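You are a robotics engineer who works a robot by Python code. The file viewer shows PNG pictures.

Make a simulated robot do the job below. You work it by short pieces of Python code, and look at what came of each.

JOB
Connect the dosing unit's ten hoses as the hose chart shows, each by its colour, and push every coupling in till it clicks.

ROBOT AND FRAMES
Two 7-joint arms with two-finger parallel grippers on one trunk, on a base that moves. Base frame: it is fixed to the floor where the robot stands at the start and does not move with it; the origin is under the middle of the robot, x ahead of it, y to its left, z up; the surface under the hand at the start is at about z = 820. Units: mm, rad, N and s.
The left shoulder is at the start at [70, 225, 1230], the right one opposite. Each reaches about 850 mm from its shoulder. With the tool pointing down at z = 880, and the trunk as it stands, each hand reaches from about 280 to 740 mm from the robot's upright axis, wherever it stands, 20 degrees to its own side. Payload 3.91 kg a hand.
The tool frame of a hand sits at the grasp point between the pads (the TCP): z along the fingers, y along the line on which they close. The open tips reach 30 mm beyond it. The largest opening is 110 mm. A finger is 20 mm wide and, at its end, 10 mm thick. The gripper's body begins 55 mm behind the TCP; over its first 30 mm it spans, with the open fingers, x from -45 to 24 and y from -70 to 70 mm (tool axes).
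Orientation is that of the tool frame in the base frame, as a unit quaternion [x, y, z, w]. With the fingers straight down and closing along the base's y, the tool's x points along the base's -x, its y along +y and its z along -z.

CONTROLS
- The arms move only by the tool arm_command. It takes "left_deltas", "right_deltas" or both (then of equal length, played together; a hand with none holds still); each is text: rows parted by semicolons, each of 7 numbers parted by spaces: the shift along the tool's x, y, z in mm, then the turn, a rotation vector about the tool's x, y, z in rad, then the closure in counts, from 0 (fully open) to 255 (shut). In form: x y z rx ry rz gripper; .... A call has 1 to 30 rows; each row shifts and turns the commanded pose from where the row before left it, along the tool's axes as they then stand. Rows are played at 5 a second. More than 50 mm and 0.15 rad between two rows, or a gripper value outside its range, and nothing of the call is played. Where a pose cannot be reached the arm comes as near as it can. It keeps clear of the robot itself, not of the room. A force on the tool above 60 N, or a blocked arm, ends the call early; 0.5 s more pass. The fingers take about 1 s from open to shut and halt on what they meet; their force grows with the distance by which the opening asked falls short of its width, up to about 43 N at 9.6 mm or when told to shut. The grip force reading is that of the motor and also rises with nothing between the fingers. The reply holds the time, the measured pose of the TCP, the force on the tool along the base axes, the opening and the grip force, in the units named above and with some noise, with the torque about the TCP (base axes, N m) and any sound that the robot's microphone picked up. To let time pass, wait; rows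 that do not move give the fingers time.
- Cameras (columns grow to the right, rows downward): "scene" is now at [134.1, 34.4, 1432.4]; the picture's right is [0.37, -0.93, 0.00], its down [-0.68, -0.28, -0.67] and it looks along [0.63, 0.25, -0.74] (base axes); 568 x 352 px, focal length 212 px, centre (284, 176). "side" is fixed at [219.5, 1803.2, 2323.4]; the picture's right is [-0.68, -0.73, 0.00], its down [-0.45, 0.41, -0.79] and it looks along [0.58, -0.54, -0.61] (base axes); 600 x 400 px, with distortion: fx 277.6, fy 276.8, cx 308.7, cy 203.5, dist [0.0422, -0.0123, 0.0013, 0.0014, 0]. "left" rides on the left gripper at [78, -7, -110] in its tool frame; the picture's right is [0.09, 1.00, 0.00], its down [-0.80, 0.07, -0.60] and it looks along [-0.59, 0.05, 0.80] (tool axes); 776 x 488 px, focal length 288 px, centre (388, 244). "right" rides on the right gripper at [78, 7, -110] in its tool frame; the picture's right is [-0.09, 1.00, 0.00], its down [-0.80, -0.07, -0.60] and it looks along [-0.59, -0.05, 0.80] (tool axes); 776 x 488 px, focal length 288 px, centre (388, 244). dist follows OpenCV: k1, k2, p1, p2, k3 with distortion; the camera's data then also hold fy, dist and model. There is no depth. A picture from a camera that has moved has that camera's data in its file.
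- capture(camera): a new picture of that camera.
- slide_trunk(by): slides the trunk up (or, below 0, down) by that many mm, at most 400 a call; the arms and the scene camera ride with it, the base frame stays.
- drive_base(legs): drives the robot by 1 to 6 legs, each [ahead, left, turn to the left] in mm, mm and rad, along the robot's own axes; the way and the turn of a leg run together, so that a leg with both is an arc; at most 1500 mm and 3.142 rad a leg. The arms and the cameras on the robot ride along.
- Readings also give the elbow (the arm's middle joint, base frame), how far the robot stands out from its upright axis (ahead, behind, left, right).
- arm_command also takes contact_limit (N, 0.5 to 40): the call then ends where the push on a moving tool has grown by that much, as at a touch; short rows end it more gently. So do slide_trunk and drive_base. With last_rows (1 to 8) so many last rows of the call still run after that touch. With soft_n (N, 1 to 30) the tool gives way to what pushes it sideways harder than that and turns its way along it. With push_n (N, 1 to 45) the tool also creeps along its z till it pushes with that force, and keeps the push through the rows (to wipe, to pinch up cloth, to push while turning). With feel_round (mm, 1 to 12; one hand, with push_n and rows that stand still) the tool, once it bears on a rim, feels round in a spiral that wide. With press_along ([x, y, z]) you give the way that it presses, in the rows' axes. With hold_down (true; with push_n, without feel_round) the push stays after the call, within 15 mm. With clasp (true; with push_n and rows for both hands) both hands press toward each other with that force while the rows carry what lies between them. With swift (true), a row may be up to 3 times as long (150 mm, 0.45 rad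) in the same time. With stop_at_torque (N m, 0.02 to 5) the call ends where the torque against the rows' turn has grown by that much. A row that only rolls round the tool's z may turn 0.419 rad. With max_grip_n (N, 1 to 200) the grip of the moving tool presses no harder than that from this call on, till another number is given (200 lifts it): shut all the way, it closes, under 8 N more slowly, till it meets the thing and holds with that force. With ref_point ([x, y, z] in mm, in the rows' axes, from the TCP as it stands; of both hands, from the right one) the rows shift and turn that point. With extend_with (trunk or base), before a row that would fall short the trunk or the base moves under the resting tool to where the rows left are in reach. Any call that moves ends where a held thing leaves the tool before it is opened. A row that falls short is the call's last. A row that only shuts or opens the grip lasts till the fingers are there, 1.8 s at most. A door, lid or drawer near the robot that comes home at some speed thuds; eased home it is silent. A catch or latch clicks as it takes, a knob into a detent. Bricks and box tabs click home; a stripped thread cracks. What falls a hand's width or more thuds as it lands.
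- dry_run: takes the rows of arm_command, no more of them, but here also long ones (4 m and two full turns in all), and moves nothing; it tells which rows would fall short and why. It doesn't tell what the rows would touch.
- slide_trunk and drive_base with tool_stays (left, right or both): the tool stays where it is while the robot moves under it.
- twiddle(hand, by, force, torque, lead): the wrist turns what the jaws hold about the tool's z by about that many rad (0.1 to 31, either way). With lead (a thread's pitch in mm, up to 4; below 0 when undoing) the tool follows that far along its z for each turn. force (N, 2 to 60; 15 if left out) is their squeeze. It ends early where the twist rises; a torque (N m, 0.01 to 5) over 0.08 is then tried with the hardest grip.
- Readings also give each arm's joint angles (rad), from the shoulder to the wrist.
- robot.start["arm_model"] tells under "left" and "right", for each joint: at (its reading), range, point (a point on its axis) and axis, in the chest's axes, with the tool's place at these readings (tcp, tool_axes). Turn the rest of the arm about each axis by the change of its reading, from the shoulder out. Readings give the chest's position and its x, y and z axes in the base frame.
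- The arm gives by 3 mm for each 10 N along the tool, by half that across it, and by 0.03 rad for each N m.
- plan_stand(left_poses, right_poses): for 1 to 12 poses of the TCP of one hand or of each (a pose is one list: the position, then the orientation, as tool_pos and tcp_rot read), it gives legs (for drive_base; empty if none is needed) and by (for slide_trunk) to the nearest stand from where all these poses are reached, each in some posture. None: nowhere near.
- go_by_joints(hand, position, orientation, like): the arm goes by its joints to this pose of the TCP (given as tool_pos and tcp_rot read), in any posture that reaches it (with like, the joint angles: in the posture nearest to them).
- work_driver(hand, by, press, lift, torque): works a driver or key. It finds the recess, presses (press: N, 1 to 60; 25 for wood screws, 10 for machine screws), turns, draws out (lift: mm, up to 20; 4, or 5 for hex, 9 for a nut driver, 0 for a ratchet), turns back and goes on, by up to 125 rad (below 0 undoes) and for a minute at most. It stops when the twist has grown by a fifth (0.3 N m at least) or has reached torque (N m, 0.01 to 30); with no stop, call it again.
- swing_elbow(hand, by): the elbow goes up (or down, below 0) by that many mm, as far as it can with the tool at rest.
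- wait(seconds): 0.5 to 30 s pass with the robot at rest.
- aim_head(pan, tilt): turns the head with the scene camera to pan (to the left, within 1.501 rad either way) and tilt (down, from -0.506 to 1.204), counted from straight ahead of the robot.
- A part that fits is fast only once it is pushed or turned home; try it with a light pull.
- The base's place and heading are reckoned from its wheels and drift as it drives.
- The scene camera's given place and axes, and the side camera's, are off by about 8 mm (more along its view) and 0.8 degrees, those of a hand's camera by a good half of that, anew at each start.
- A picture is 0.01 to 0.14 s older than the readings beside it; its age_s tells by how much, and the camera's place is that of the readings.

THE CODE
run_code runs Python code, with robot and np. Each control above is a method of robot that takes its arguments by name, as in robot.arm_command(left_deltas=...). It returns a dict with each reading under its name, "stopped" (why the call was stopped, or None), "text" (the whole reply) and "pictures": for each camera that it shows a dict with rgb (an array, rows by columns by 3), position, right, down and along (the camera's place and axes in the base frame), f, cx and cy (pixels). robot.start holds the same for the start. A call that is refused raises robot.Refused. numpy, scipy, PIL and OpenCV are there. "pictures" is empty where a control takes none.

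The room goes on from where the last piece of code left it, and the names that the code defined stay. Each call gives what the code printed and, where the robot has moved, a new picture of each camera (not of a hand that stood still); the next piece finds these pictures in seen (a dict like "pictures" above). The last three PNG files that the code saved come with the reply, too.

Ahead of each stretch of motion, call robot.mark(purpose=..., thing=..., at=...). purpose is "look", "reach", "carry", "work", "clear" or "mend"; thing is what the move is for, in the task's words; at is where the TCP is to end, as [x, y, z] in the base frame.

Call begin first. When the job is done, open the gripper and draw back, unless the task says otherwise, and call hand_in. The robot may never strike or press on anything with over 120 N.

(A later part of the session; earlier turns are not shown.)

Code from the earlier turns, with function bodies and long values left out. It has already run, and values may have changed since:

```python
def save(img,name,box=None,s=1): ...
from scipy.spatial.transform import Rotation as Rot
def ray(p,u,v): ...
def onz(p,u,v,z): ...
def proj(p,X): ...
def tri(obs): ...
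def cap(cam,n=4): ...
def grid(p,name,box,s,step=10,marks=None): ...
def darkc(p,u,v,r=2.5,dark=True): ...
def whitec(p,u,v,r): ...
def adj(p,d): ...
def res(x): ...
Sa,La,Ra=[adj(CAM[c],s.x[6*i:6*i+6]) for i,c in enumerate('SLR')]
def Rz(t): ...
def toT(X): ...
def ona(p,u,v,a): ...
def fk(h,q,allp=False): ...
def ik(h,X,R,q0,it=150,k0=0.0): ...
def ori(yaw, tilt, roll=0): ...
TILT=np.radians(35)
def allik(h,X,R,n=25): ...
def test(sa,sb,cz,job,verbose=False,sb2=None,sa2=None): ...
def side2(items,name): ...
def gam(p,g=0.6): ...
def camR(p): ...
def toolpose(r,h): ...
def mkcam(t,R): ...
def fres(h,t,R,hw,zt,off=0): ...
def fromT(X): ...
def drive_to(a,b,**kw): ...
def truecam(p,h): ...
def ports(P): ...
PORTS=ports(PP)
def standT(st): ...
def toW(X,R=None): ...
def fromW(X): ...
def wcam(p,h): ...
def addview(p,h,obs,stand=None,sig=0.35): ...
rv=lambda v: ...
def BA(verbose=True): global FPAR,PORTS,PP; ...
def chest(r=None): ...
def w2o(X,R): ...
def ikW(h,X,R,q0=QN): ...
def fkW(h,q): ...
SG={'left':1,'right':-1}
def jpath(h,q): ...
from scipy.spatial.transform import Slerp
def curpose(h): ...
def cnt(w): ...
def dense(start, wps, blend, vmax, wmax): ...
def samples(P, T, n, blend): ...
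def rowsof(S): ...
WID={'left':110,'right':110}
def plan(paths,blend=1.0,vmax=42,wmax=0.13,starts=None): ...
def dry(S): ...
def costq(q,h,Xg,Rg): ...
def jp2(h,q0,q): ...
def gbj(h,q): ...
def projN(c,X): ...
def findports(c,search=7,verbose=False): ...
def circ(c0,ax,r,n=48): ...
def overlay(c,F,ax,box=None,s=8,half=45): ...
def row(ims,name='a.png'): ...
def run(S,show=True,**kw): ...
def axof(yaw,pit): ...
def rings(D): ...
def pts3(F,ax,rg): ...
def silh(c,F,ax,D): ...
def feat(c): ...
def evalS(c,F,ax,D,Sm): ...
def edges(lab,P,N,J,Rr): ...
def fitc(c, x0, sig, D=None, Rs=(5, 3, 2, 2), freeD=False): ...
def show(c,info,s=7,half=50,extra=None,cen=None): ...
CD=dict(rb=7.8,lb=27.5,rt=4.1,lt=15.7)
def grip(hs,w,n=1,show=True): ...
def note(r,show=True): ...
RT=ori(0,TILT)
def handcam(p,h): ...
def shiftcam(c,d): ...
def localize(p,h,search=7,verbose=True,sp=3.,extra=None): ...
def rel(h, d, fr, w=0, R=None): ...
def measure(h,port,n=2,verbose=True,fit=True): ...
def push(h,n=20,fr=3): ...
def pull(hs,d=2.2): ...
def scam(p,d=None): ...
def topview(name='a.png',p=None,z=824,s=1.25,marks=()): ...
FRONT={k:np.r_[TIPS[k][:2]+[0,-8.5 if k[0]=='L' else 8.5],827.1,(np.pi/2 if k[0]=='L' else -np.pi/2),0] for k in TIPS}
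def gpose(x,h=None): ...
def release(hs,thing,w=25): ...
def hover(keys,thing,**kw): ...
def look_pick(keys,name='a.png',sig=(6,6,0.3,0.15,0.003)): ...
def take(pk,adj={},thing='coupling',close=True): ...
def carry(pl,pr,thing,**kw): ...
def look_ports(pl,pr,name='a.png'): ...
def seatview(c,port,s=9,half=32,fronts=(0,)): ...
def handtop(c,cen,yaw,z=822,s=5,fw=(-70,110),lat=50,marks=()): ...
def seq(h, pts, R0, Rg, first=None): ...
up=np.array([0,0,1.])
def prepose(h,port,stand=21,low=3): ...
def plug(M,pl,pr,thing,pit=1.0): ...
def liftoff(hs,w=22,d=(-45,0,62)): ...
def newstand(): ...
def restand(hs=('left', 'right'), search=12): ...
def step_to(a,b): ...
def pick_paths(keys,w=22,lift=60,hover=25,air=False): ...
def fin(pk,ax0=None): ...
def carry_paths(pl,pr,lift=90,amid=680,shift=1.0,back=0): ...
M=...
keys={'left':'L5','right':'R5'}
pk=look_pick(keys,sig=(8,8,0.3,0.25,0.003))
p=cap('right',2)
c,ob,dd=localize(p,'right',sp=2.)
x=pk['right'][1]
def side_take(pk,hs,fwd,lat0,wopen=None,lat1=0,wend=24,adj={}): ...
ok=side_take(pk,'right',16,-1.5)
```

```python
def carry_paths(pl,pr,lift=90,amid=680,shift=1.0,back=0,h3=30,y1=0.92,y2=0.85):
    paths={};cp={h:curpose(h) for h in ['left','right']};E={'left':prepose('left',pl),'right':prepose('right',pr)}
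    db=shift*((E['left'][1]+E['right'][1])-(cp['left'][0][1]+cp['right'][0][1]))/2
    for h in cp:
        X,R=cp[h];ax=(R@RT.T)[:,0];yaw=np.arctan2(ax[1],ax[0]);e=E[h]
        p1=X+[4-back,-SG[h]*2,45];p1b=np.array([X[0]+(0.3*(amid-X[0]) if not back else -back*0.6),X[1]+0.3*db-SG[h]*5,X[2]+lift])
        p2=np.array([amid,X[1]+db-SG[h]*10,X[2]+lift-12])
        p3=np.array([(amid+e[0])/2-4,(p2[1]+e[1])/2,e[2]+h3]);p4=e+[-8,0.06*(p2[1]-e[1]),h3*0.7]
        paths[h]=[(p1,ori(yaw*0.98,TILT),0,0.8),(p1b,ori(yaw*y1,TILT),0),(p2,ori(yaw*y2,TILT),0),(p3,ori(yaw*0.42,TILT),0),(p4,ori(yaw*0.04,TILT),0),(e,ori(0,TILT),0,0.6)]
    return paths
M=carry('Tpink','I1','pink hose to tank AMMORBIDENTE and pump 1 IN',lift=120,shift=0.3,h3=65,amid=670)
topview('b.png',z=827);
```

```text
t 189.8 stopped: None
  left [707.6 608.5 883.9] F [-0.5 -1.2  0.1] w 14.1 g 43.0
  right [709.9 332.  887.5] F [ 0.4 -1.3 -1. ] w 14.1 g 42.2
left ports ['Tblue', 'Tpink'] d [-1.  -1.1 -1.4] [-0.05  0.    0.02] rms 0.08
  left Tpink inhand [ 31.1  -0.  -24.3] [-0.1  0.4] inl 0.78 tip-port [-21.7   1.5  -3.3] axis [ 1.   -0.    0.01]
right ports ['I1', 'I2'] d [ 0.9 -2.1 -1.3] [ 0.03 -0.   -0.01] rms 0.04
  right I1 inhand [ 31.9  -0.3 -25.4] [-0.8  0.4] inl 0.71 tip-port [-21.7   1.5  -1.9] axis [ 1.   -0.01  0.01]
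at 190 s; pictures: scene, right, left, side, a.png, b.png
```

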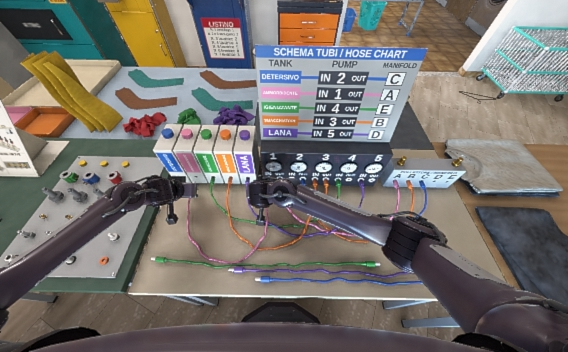

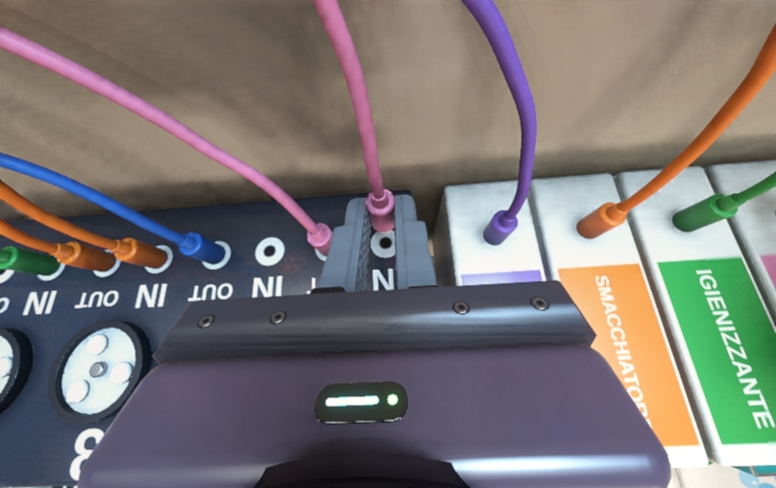

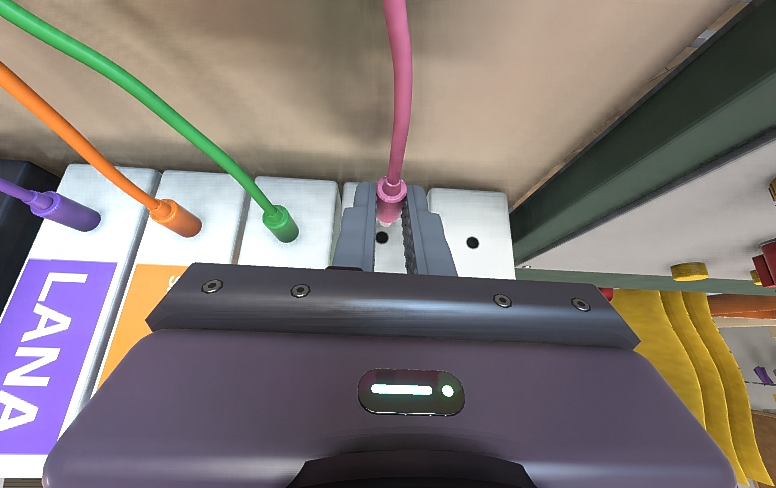

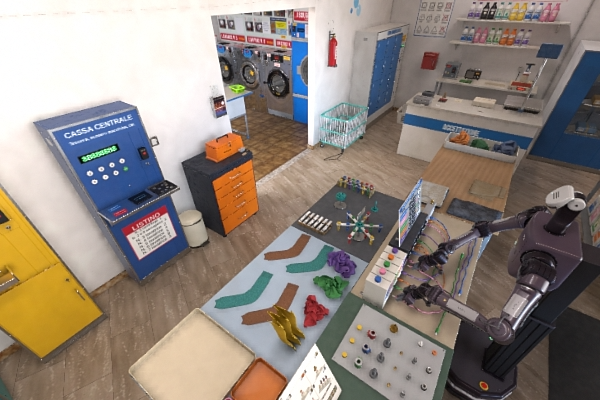

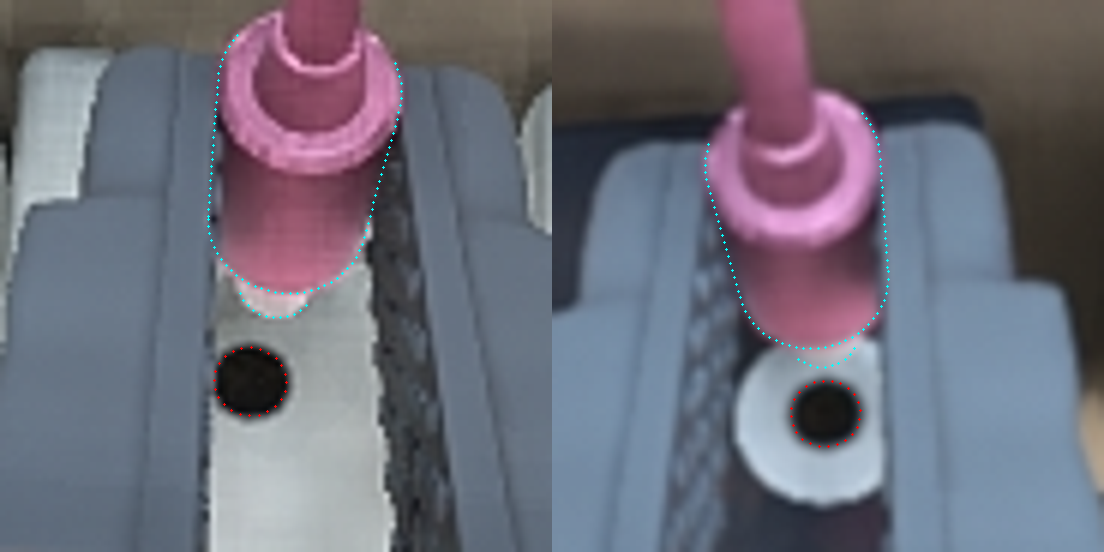

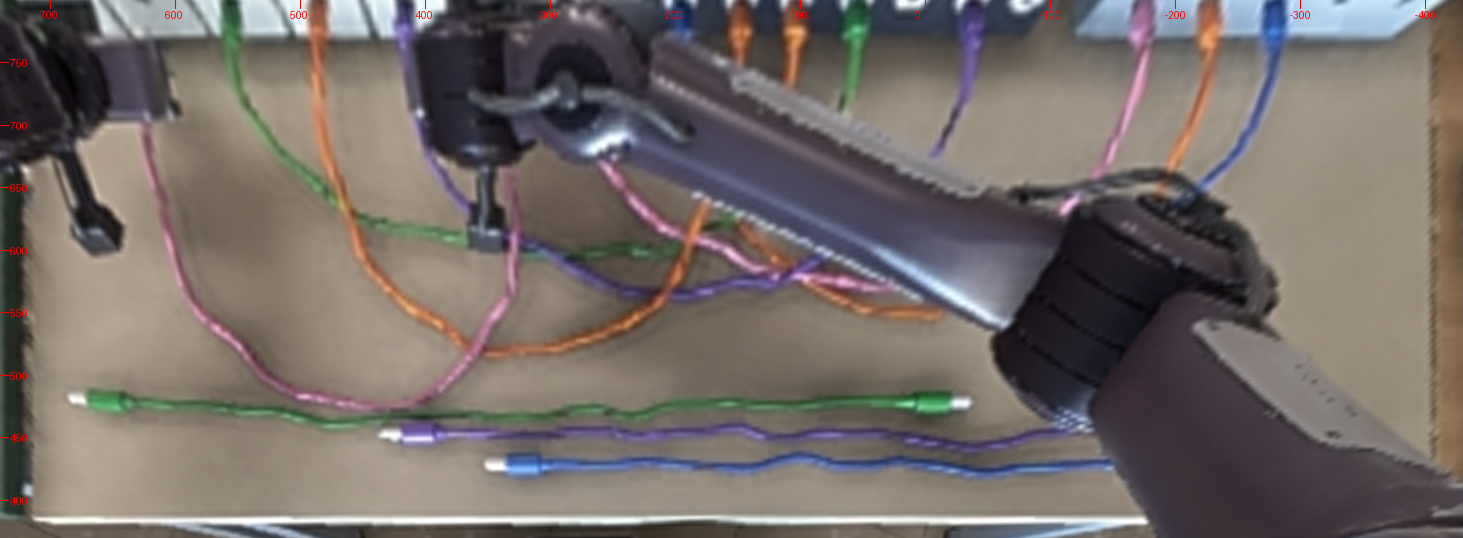

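```python
ok=plug(M,'Tpink','I1','pink hose couplings');print(ok)
topview(z=829);
```

```text
left Tpink inhand [ 31.1   0.  -24.2] [-0.1  0.6] inl 0.77 tip-port [-3.4  0.8  0.1] axis [ 1.   -0.    0.02]
    194.9 ['the left tool went since the first touch: [15.1, 3.0, 1.8]', 'heard: snap'] stopped in row 2 (left hand): it sank and bears again, or is held from two 
  right I1 inhand [ 32.   -0.  -25.5] [-0.3 -0.1] inl 0.74 tip-port [-4.3  1.   0.4] axis [ 1.   -0.    0.01]
    198.9 ['the right tool went since the first touch: [15.8, 4.2, 3.1]', 'heard: snap'] stopped in row 2 (right hand): it sank and bears again, or is held from two
  left Tpink inhand [ 31.1   0.  -24.2] [-0.1  0.6] inl 0 tip-port [13.2 -0.1  0.8] axis [ 1.    0.   -0.01]
PULL left 4.9 5.6 depth 13.2
  right I1 inhand [ 32.   -0.  -25.5] [-0.3 -0.1] inl 0 tip-port [11.6  0.5  1.2] axis [ 1.   -0.01 -0.03]
PULL right 6.5 7.6 depth 11.6
True
at 200 s; pictures: scene, right, left, side, a.png
```

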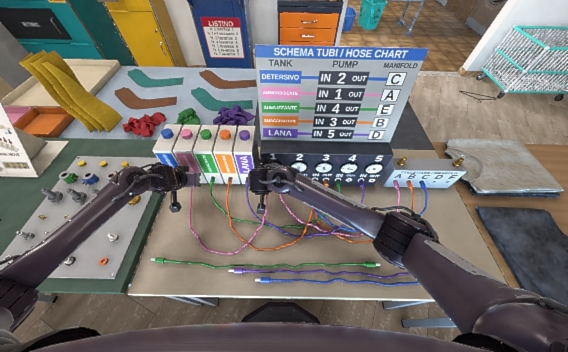

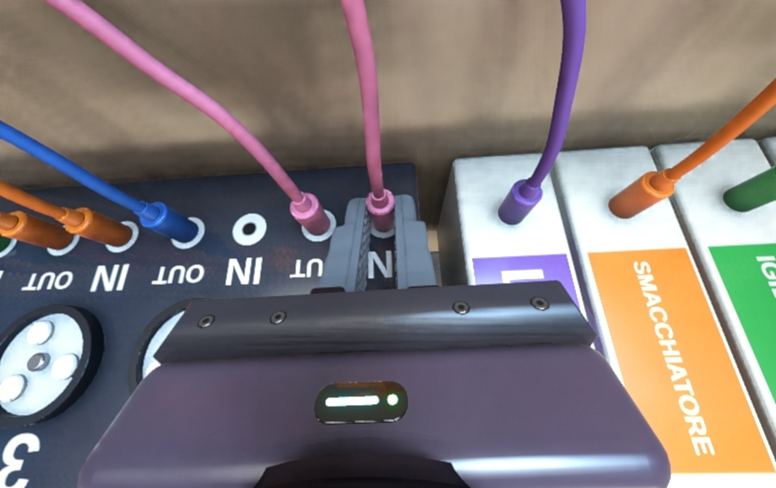

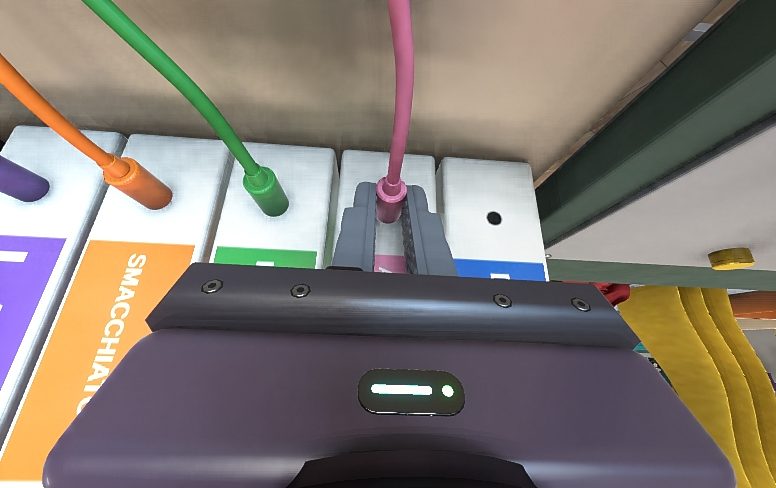

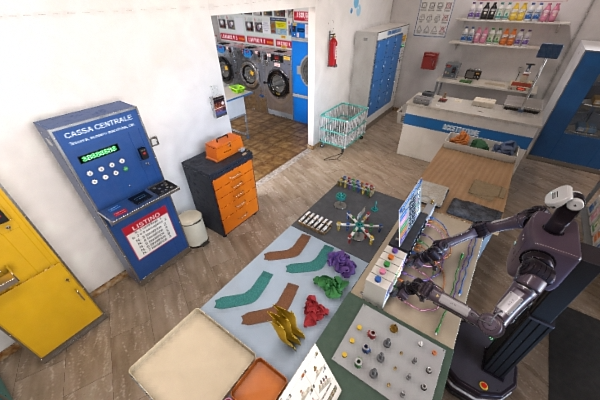

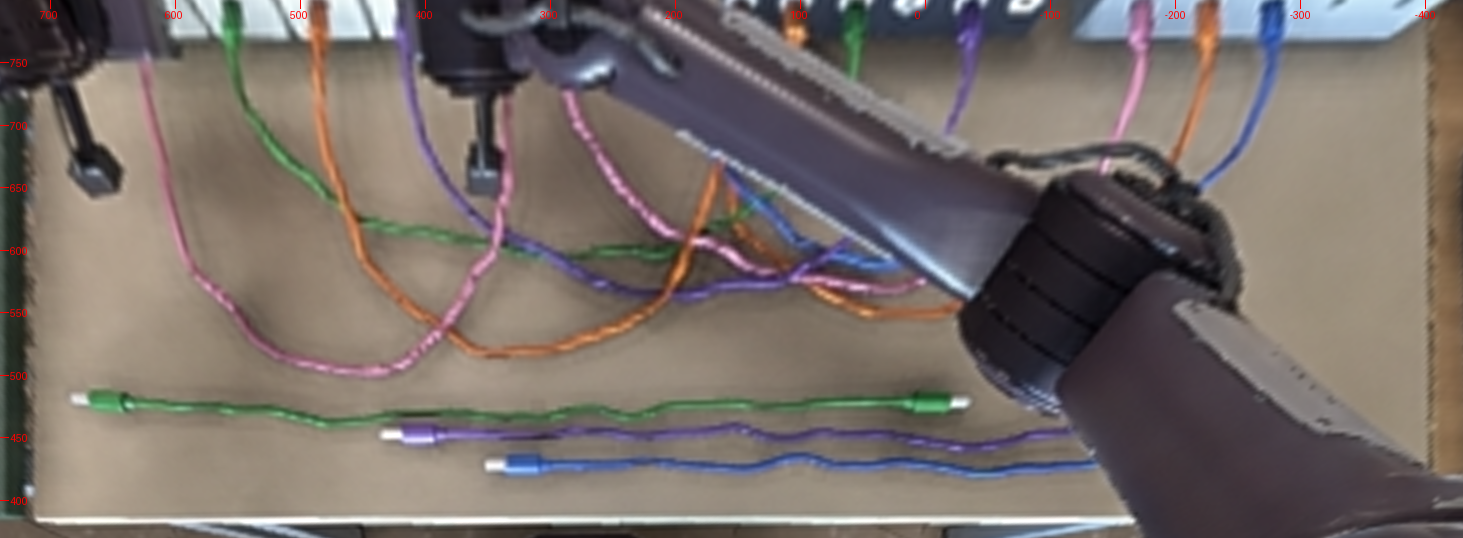

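```python
FRONT['L2']=np.array([482,665,826.6,np.radians(86),0]);FRONT['R2']=np.array([480,-19,826.6,np.radians(-90),0])
keys={'left':'L2','right':'R2'}
print(dry(plan(pick_paths(keys)))['text'])
release(['left','right'],'pink hose')
r=hover(keys,'green hose couplings',w=24)
pk=look_pick(keys,sig=(8,8,0.3,0.25,0.003))
```

```text
every row is in reach
t 206.9 stopped: None
  left [477.4 634.2 876.3] F [-0.5  0.2 -0.7] w 25.1 g 0.1
  right [479.5  12.7 874. ] F [-0.4 -1.6  0.3] w 24.1 g 0.1
NO PORTS left
left L2 front [480.5 666.  826.6] was [482. 665.] yaw 85.9 inl 1.0 move [ -0.5   3.1 -26. ] rot [-0.3 -0.5 -0.1]
NO PORTS right
right R2 front [481.1 -21.4 826.6] was [480. -19.] yaw -89.7 inl 1.0 move [  0.1  -2.4 -23.6] rot [0.3 0.1 0.2]
at 207 s; pictures: scene, right, left, side, a.png
```

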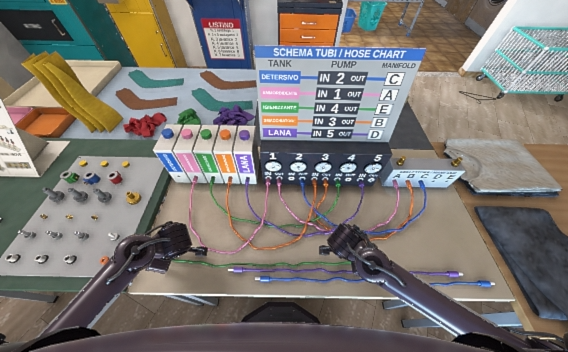

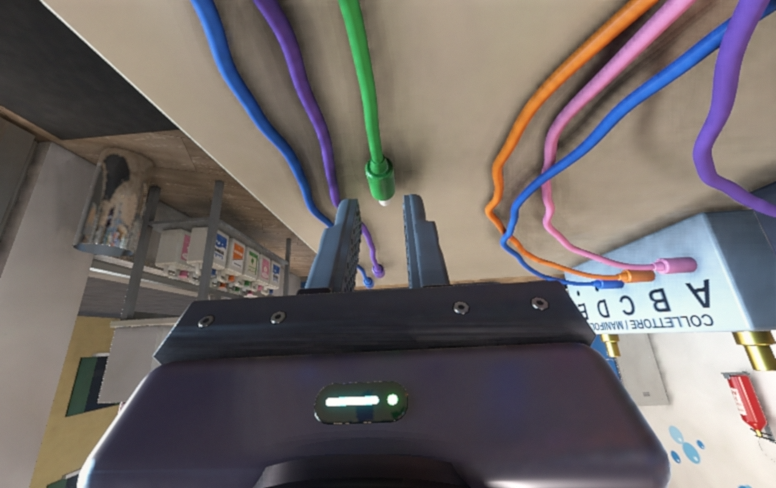

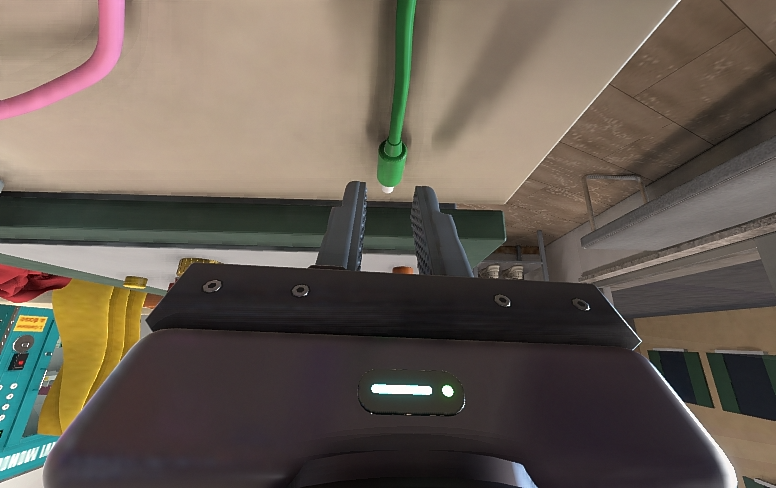

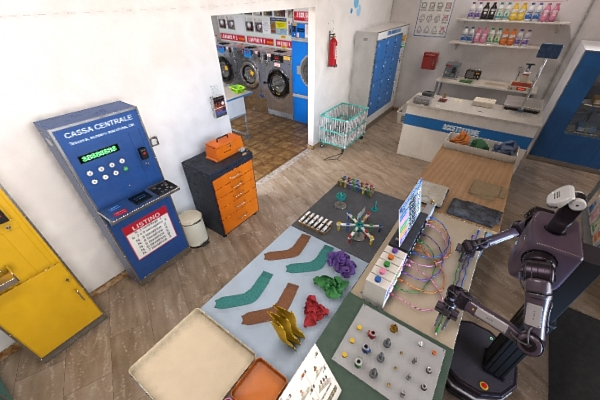

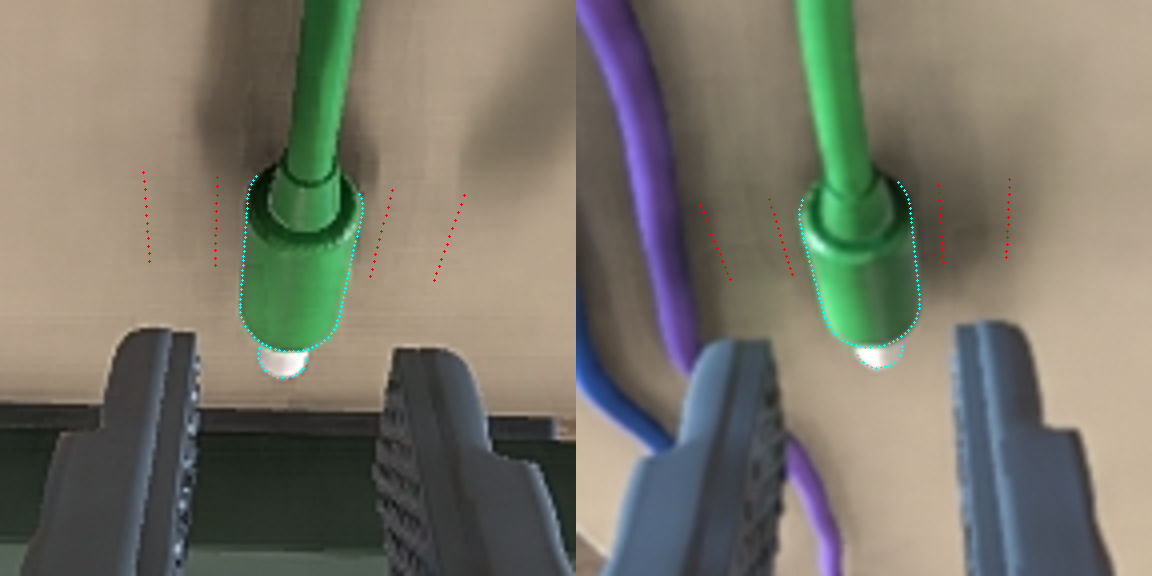

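```python
print('legs',toT(onz(Ra,306,82,0)),toT(onz(Ra,334,96,0)))
def take(pk,adj={}):
    S={}
    for h,(d,x,R) in pk.items():
        d=d+np.array(adj.get(h,[0,0,0]));Rg=ori(x[3],TILT);sl=Slerp([0,1],Rot.from_matrix([R,Rg]))
        S[h]=[(d*[f,f,g],sl(f).as_matrix(),WID[h]) for f,g in [(0,0),(.6,.17),(1,.37),(1,.57),(1,.77),(1,.92),(1,1)]]
    r=run(S,show=False,contact_limit=5)
    if r['stopped']: note(r);return False
    return fin(pk)
def lift_both(db,a,lift=115,yf=0.85):
    paths={}
    for h in ['left','right']:
        X,R=curpose(h);ax=(R@RT.T)[:,0];yaw=np.arctan2(ax[1],ax[0])
        paths[h]=[(X+[4,-SG[h]*2,45],ori(yaw*0.97,TILT),0,0.8),(np.array([X[0]+0.3*(a-X[0]),X[1]+0.3*db-SG[h]*6,X[2]+lift-10]),ori(yaw*(0.5+0.5*yf),TILT),0),(np.array([a,X[1]+db-SG[h]*12,X[2]+lift]),ori(yaw*yf,TILT),0)]
    S=plan(paths);t=dry(S)['text']
    if 'every row is in reach' not in t: print(t);raise Exception('reach')
    return run(S)
ok=take(pk)
if ok:
    robot.mark(purpose='carry',thing='green hose to pump 4 OUT and manifold E',at=fromW(prepose('left','O4')).tolist())
    lift_both(-55,590)
    r=step_to(168,10)
    restand()
```

```text
legs [ 348.91 -458.05    0.  ] [ 435.02 -364.98    0.  ]
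t 209.2 stopped: None
  > left_mean force: [-0.08, 0.06, -0.05]
  > right_mean force: [0.15, -0.2, 0.29]
  left [477.4 638.3 851.1] F [-0.   0.4  0.5] w 14.3 g 43.2
  right [477.7  11.  852. ] F [-0.4 -0.   0.9] w 14.3 g 42.8
NO PORTS left
left tcp [478.3 636.2 849.2] expected [ 30.   -0.1 -22.5] 0.3 fit [ 30.8   0.1 -23.2] [0.1 0.3] 0.83
NO PORTS right
right tcp [480.1  10.6 850.5] expected [ 32.    1.  -23.8] 0.3 fit [ 31.2  -0.6 -25. ] [-0.2  0.3] 0.72
t 212.0 stopped: None
  left [587.5 571.4 966. ] F [ 0.3 -0.1 -0.8] w 14.3 g 43.7
  right [588.2 -31.2 966.5] F [-0.9  0.6  0.1] w 14.2 g 42.7
t 214.4 stopped: None
  left [588.6 315.8 965.8] F [-0.4  0.3 -0.7] w 14.3 g 43.0
  right [ 587.6 -285.8  966.4] F [-0.1 -1.6  0.2] w 14.2 g 43.0
base at [169.  17.   0.] 0.232
NO PORTS left
right ports ['D', 'E'] d [-2.3 -4.4 -1.2] [ 0.01  0.   -0.01] rms 0.03
stand shift [-1.03 -2.71] -0.1036240050022108 cost 0.0
at 214 s; pictures: scene, right, left, side, c.png
```

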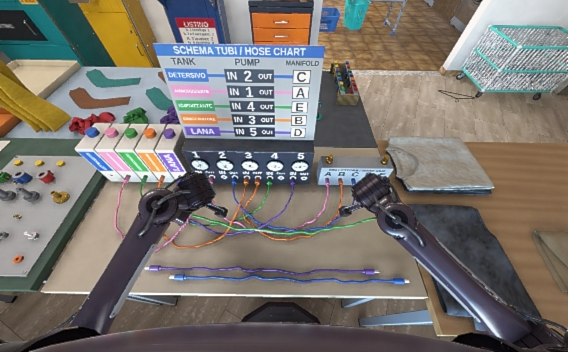

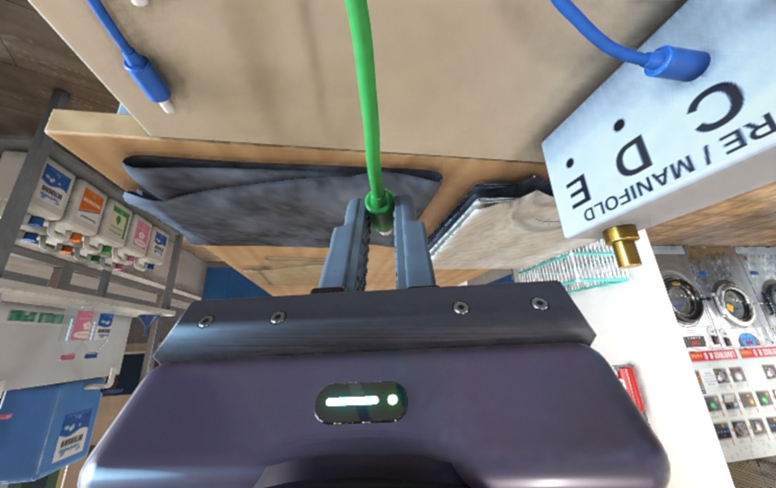

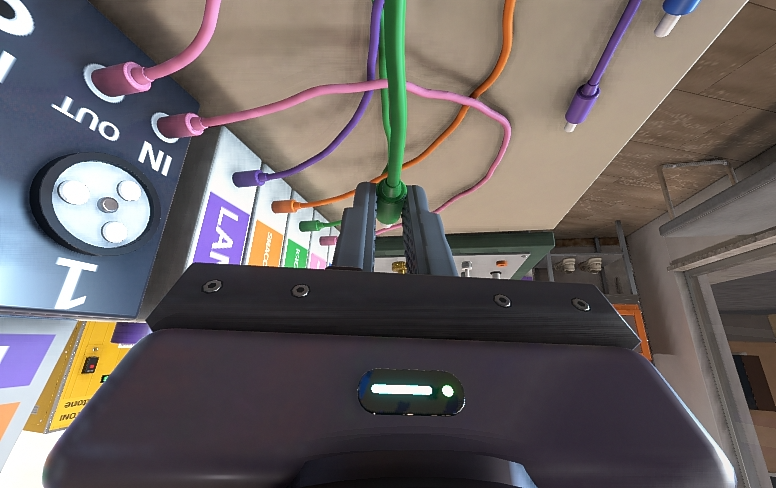

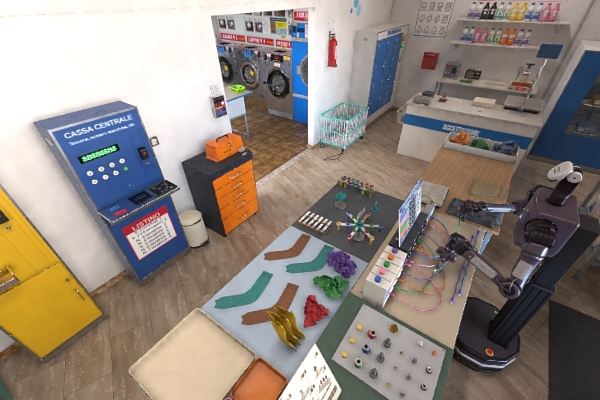

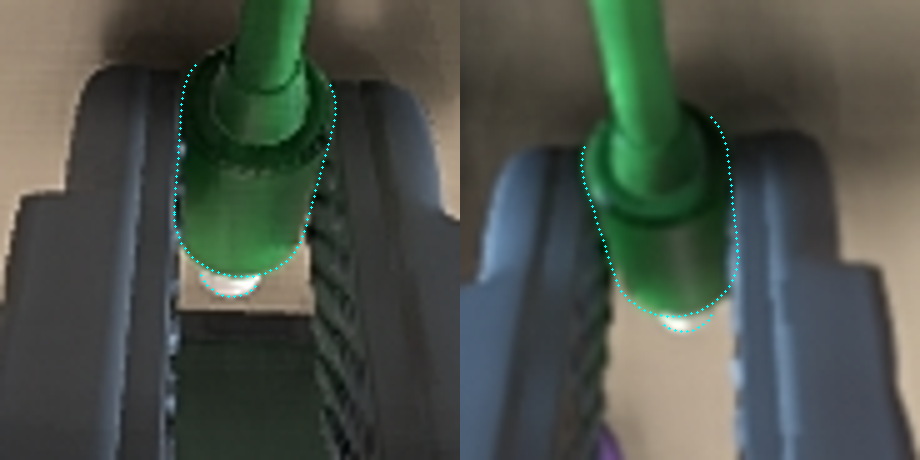

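```python
def carry_air(pl,pr,thing,shift=0.5,amid=660,h3=60):
    paths={};cp={h:curpose(h) for h in ['left','right']};E={'left':prepose('left',pl),'right':prepose('right',pr)}
    db=shift*((E['left'][1]+E['right'][1])-(cp['left'][0][1]+cp['right'][0][1]))/2
    for h in cp:
        X,R=cp[h];ax=(R@RT.T)[:,0];yaw=np.arctan2(ax[1],ax[0]);e=E[h]
        p2=np.array([amid,X[1]+db-SG[h]*12,X[2]-4])
        p3=np.array([(amid+e[0])/2,(p2[1]+e[1])/2,e[2]+h3]);p4=e+[-8,0.06*(p2[1]-e[1]),h3*0.7]
        paths[h]=[(p2,ori(yaw*0.88,TILT),0),(p3,ori(yaw*0.45,TILT),0),(p4,ori(yaw*0.04,TILT),0),(e,ori(0,TILT),0,0.6)]
    S=plan(paths);t=dry(S)['text']
    if 'every row is in reach' not in t: print(t);raise Exception('reach')
    robot.mark(purpose='carry',thing=thing,at=fromW(S['left'][-1][0]).tolist())
    r=run(S);return look_ports(pl,pr)
M=carry_air('O4','E','green hose to pump 4 OUT and manifold E',shift=0.45)
topview('b.png',z=827);
```

```text
t 218.5 stopped: None
  left [708.8  23.1 884.1] F [ 0.2 -0.1  0.3] w 14.3 g 42.9
  right [ 709.1 -353.   887.3] F [ 0.2 -0.   0.2] w 14.2 g 42.9
left ports ['I2', 'O4', 'O5'] d [-1.  -3.2 -1.3] [-0.06  0.   -0.11] rms 0.07
  left O4 inhand [ 31.2   0.2 -23.4] [0.4 0.1] inl 0.78 tip-port [-22.3  -1.3  -2.9] axis [1.   0.01 0.  ]
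right ports ['D', 'E'] d [ 0.3 -4.5 -1.3] [-0.04 -0.    0.01] rms 0.08
  right E inhand [ 31.7  -0.  -25.4] [0.1 0.3] inl 0.56 tip-port [-21.4  -1.3  -1.2] axis [1.   0.   0.01]
at 219 s; pictures: scene, right, left, side, a.png, b.png
```

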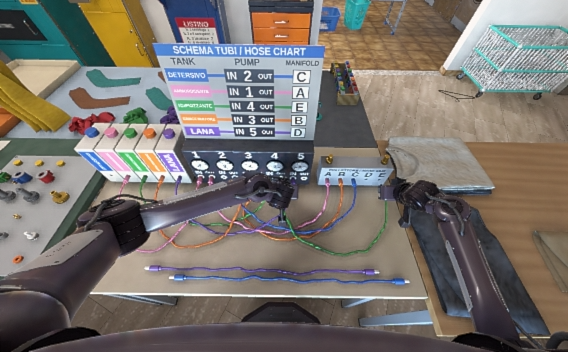

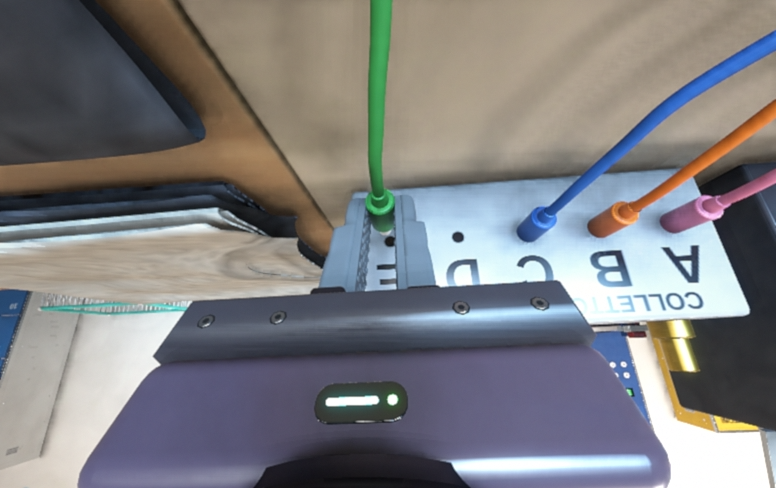

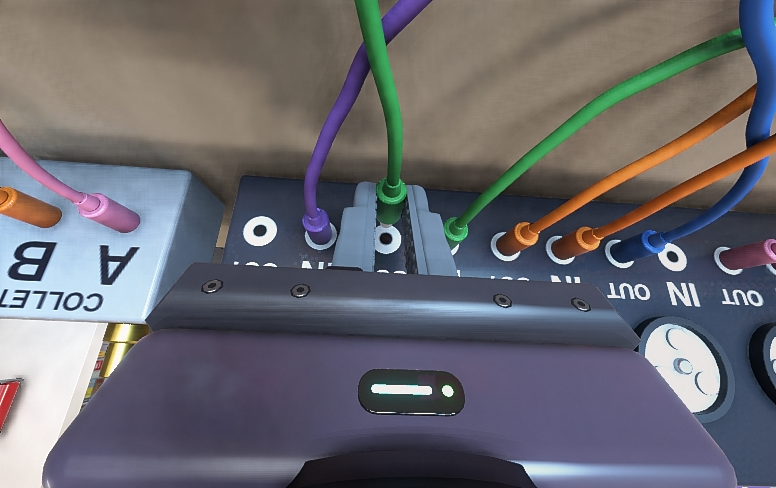

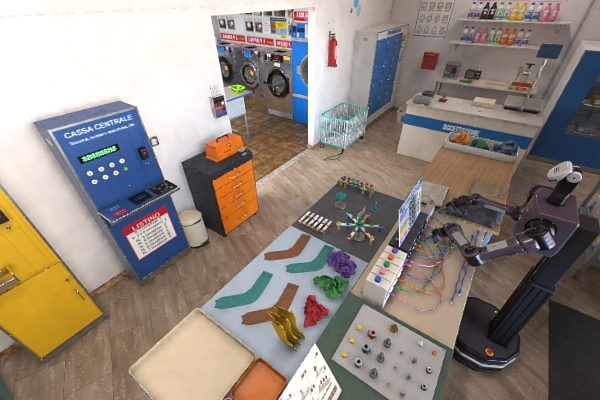

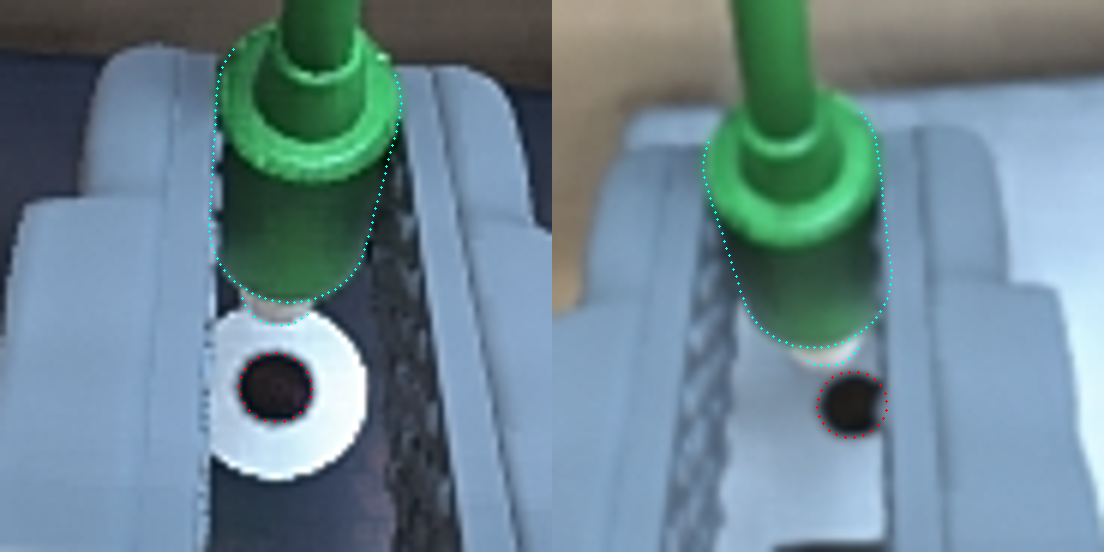

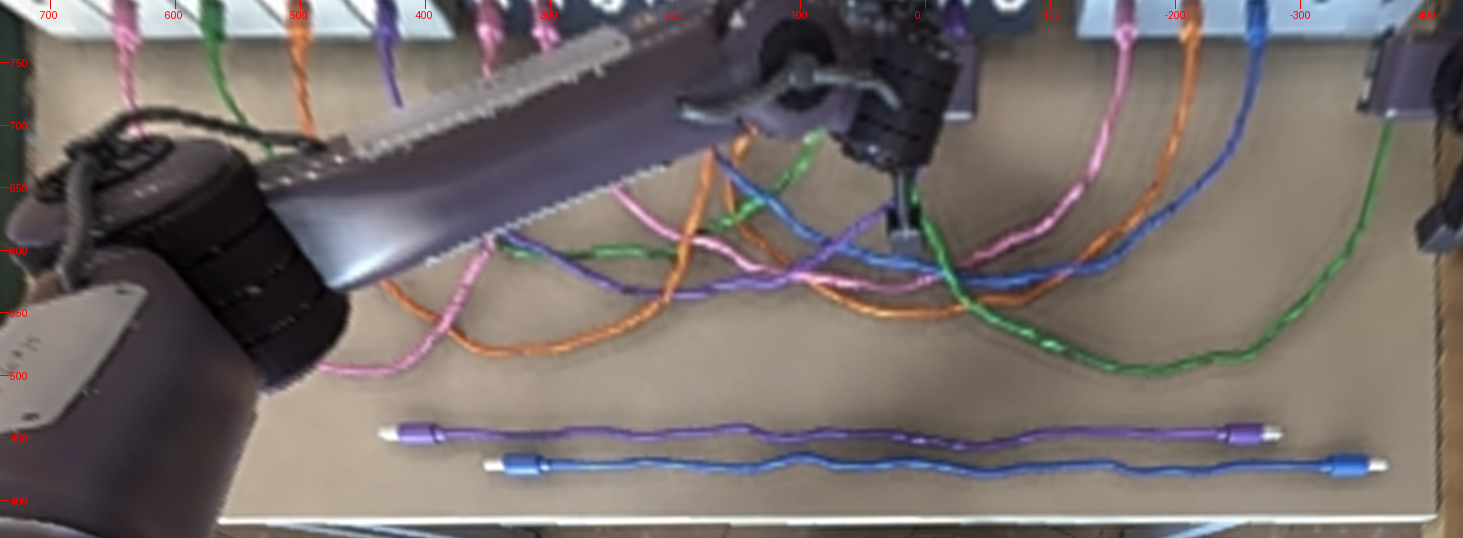

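```python
restand(search=7);M=look_ports('O4','E')
ok=plug(M,'O4','E','green hose couplings');print(ok)
topview(z=829);
```

```text
left ports ['I2', 'O4', 'O5'] d [-1.  -3.2 -1.3] [-0.06  0.   -0.1 ] rms 0.08
right ports ['D', 'E'] d [ 0.3 -4.5 -1.3] [-0.04 -0.    0.01] rms 0.08
stand shift [ 0.21 -2.36] -0.055562241570378715 cost 1.5
left ports ['I2', 'O4', 'O5'] d [-1.2 -0.7 -1.3] [-0.07  0.   -0.07] rms 0.06
  left O4 inhand [ 31.2   0.2 -23.4] [0.4 0.2] inl 0.78 tip-port [-22.3  -1.3  -2.9] axis [1.   0.01 0.  ]
right ports ['D', 'E'] d [ 0.5 -1.9 -1.3] [-0.04 -0.    0.01] rms 0.09
  right E inhand [ 31.6  -0.  -25.5] [ 0.  -0.2] inl 0.57 tip-port [-21.6  -1.3  -1.4] axis [ 1.  0. -0.]
  left O4 inhand [ 31.4   0.2 -23.6] [0.2 0.9] inl 0.77 tip-port [-2.9 -1.5 -0.8] axis [ 1.   -0.    0.03]
    223.6 ['the left tool went since the first touch: [15.1, 3.3, 2.2]', 'heard: snap'] stopped in row 2 (left hand): it sank and bears again, or is held from two 
  right E inhand [ 31.5  -0.3 -25.1] [-0.5  1. ] inl 0.66 tip-port [-3.7 -0.8  0.1] axis [ 1.   -0.01  0.03]
    227.5 ['the right tool went since the first touch: [14.8, 3.5, 1.9]', 'heard: snap'] stopped in row 2 (right hand): it sank and bears again, or is held from two
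  left O4 inhand [ 31.4   0.2 -23.6] [0.2 0.9] inl 0 tip-port [14.2 -0.3  0.8] axis [1.   0.01 0.  ]
PULL left 8.5 9.4 depth 14.2
  right E inhand [ 31.5  -0.3 -25.1] [-0.5  1. ] inl 0 tip-port [14.8  0.1  0.5] axis [ 1.  0. -0.]
PULL right 4.6 6.1 depth 14.8
True
at 228 s; pictures: scene, right, left, side, a.png
```

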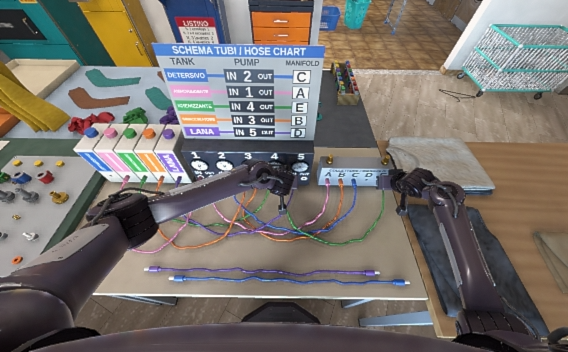

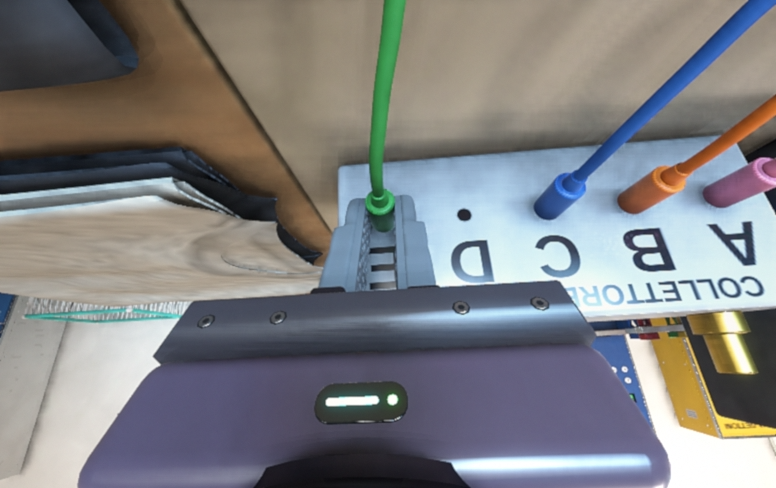

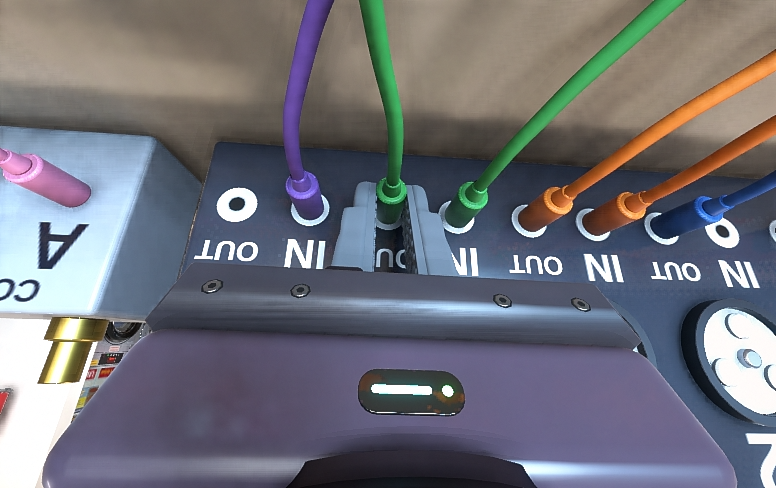

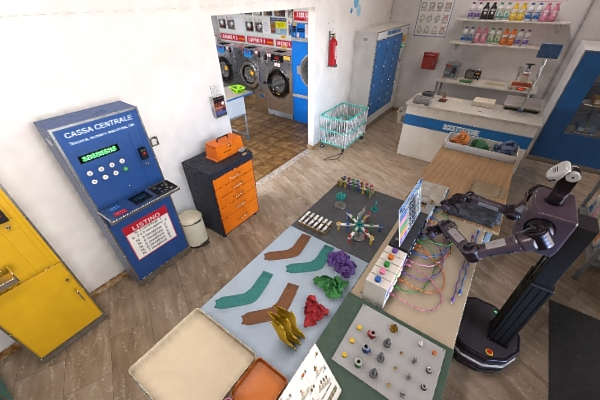

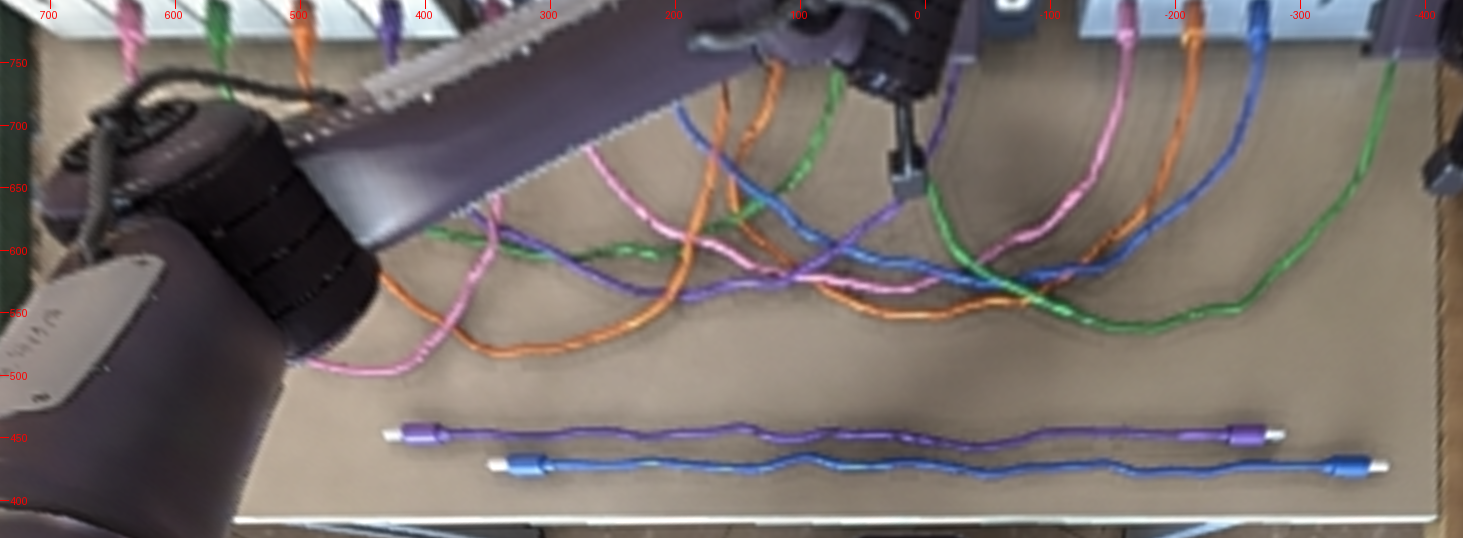

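```python
def seatfit(c,port):
    # body only: the tip is hidden in the port
    D=dict(CD);D['lt']=1.2;D['rt']=2.
    best=None
    for pit in (-0.04,0.0):
        x,info=fitc(c,[*(PORTS[port]-[1.5,0,-0.3]),0,pit],[4,0.4,0.4,0.02,0.04],D=D,Rs=(4,3,2,2))
        if best is None or info['inl']>best[1]['inl']: best=(x,info)
    return best
ims=[]
for h,ps in [('left',['A','I5','I4','O3','I3','O2']),('right',['C','B','A'])]:
    p=cap(h,3);c,ob,d=localize(p,h)
    for k in ps:
        x,info=seatfit(c,k);print(h,k,(x[:3]-PORTS[k]).round(1),np.degrees(x[3:]).round(1),round(info['inl'],2));ims.append(show(c,info,4,44))
row(ims[:4],'a.png');row(ims[4:8],'b.png')
```

```text
left ports ['I2', 'O5'] d [-0.4 -1.7 -1.1] [ 0.07  0.   -0.03] rms 0.02
left A [0.6 0.8 0. ] [0.4 0.1] 0.99
left I5 [-0.7  0.2  0.6] [-0.4  0.9] 0.97
left I4 [-0.6 -0.1  0.4] [-0.7 -0.2] 0.92
left O3 [-0.8 -0.4  0.3] [-0.6 -0.7] 1.0
left I3 [-0.1 -0.3  0.3] [-0.9 -0.5] 0.97
left O2 [ 0.4 -0.3 -0. ] [-0.3  0.4] 0.98
right ports ['D'] d [-0.7 -1.5 -2.1] [-0.  0.  0.] rms 0.0
right C [ 0.4  0.1 -0.1] [-0.3  0.5] 1.0
right B [ 0.5  0.5 -0.3] [ 0.  -0.7] 0.87
right A [0.3 0.  0.1] [-0.3 -0.3] 0.77
at 228 s; pictures: a.png, b.png
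```

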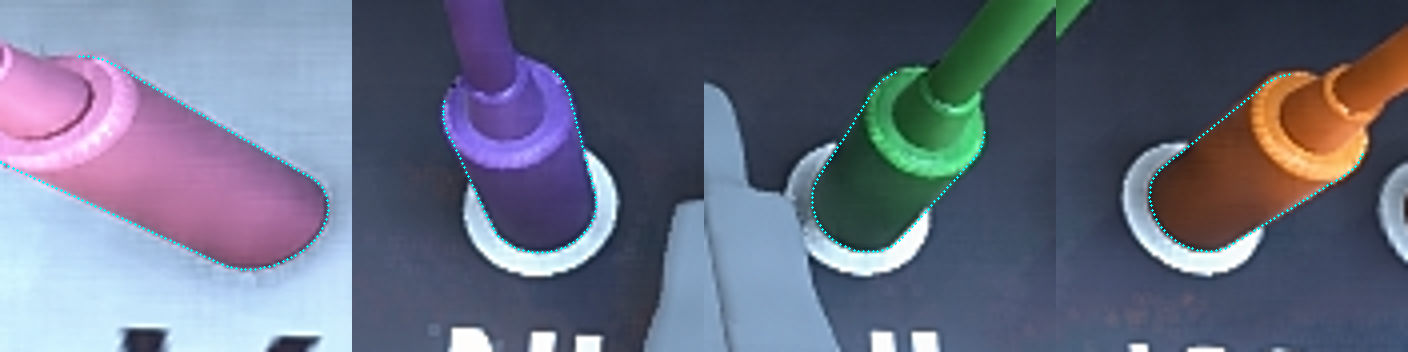

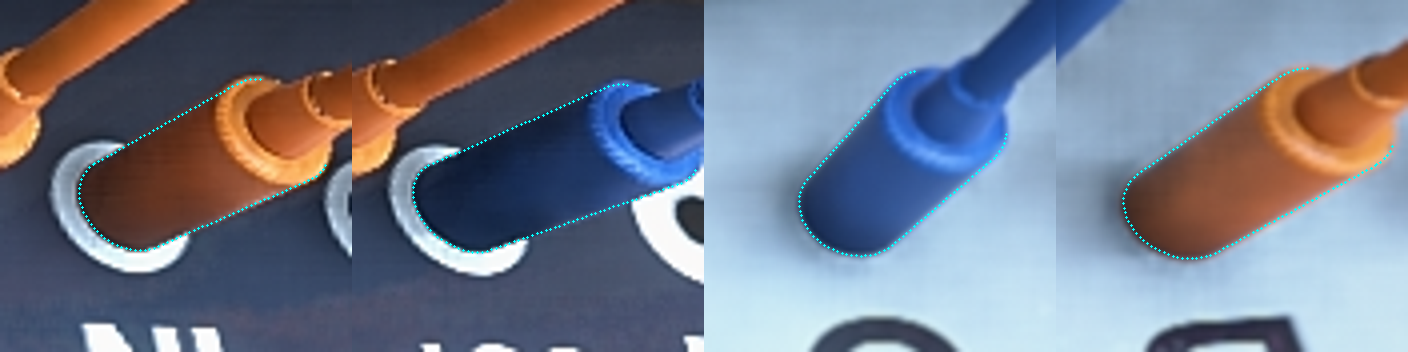

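```python
keys={'left':'L1','right':'R1'};print(FRONT['L1'],FRONT['R1'])
FRONT['L1'][0]+=1.3;FRONT['R1'][0]+=1.5
t=dry(plan(pick_paths(keys)))['text'];print(t)
if 'every row is in reach' in t:
    release(['left','right'],'green hose')
    r=hover(keys,'purple hose couplings',w=21.5)
    pk=look_pick(keys,sig=(8,8,0.3,0.25,0.003))
```

```text
[453.43 415.39 826.6    1.57   0.  ] [ 453.4  -268.32  826.6    -1.57    0.  ]
every row is in reach
t 235.4 stopped: None
  left [453.1 383.9 874.6] F [-0.2  0.7  0.7] w 22.4 g 0.1
  right [ 453.4 -237.4  878.3] F [-0.8 -0.3 -0.3] w 22.2 g 0.0
left ports ['Tblue'] d [-0.  -1.6  0.1] [ 0.02 -0.03 -0.02] rms 0.01
left L1 front [454.9 414.2 826.6] was [454.7 415.4] yaw 89.7 inl 0.99 move [  0.2   2.5 -23.3] rot [-0.2  0.1 -0.3]
NO PORTS right
right R1 front [ 454.6 -272.   826.6] was [ 454.9 -268.3] yaw -89.9 inl 1.0 move [ -0.   -3.4 -27.1] rot [ 0.1 -0.6  0.1]
at 235 s; pictures: scene, right, left, side, a.png
```

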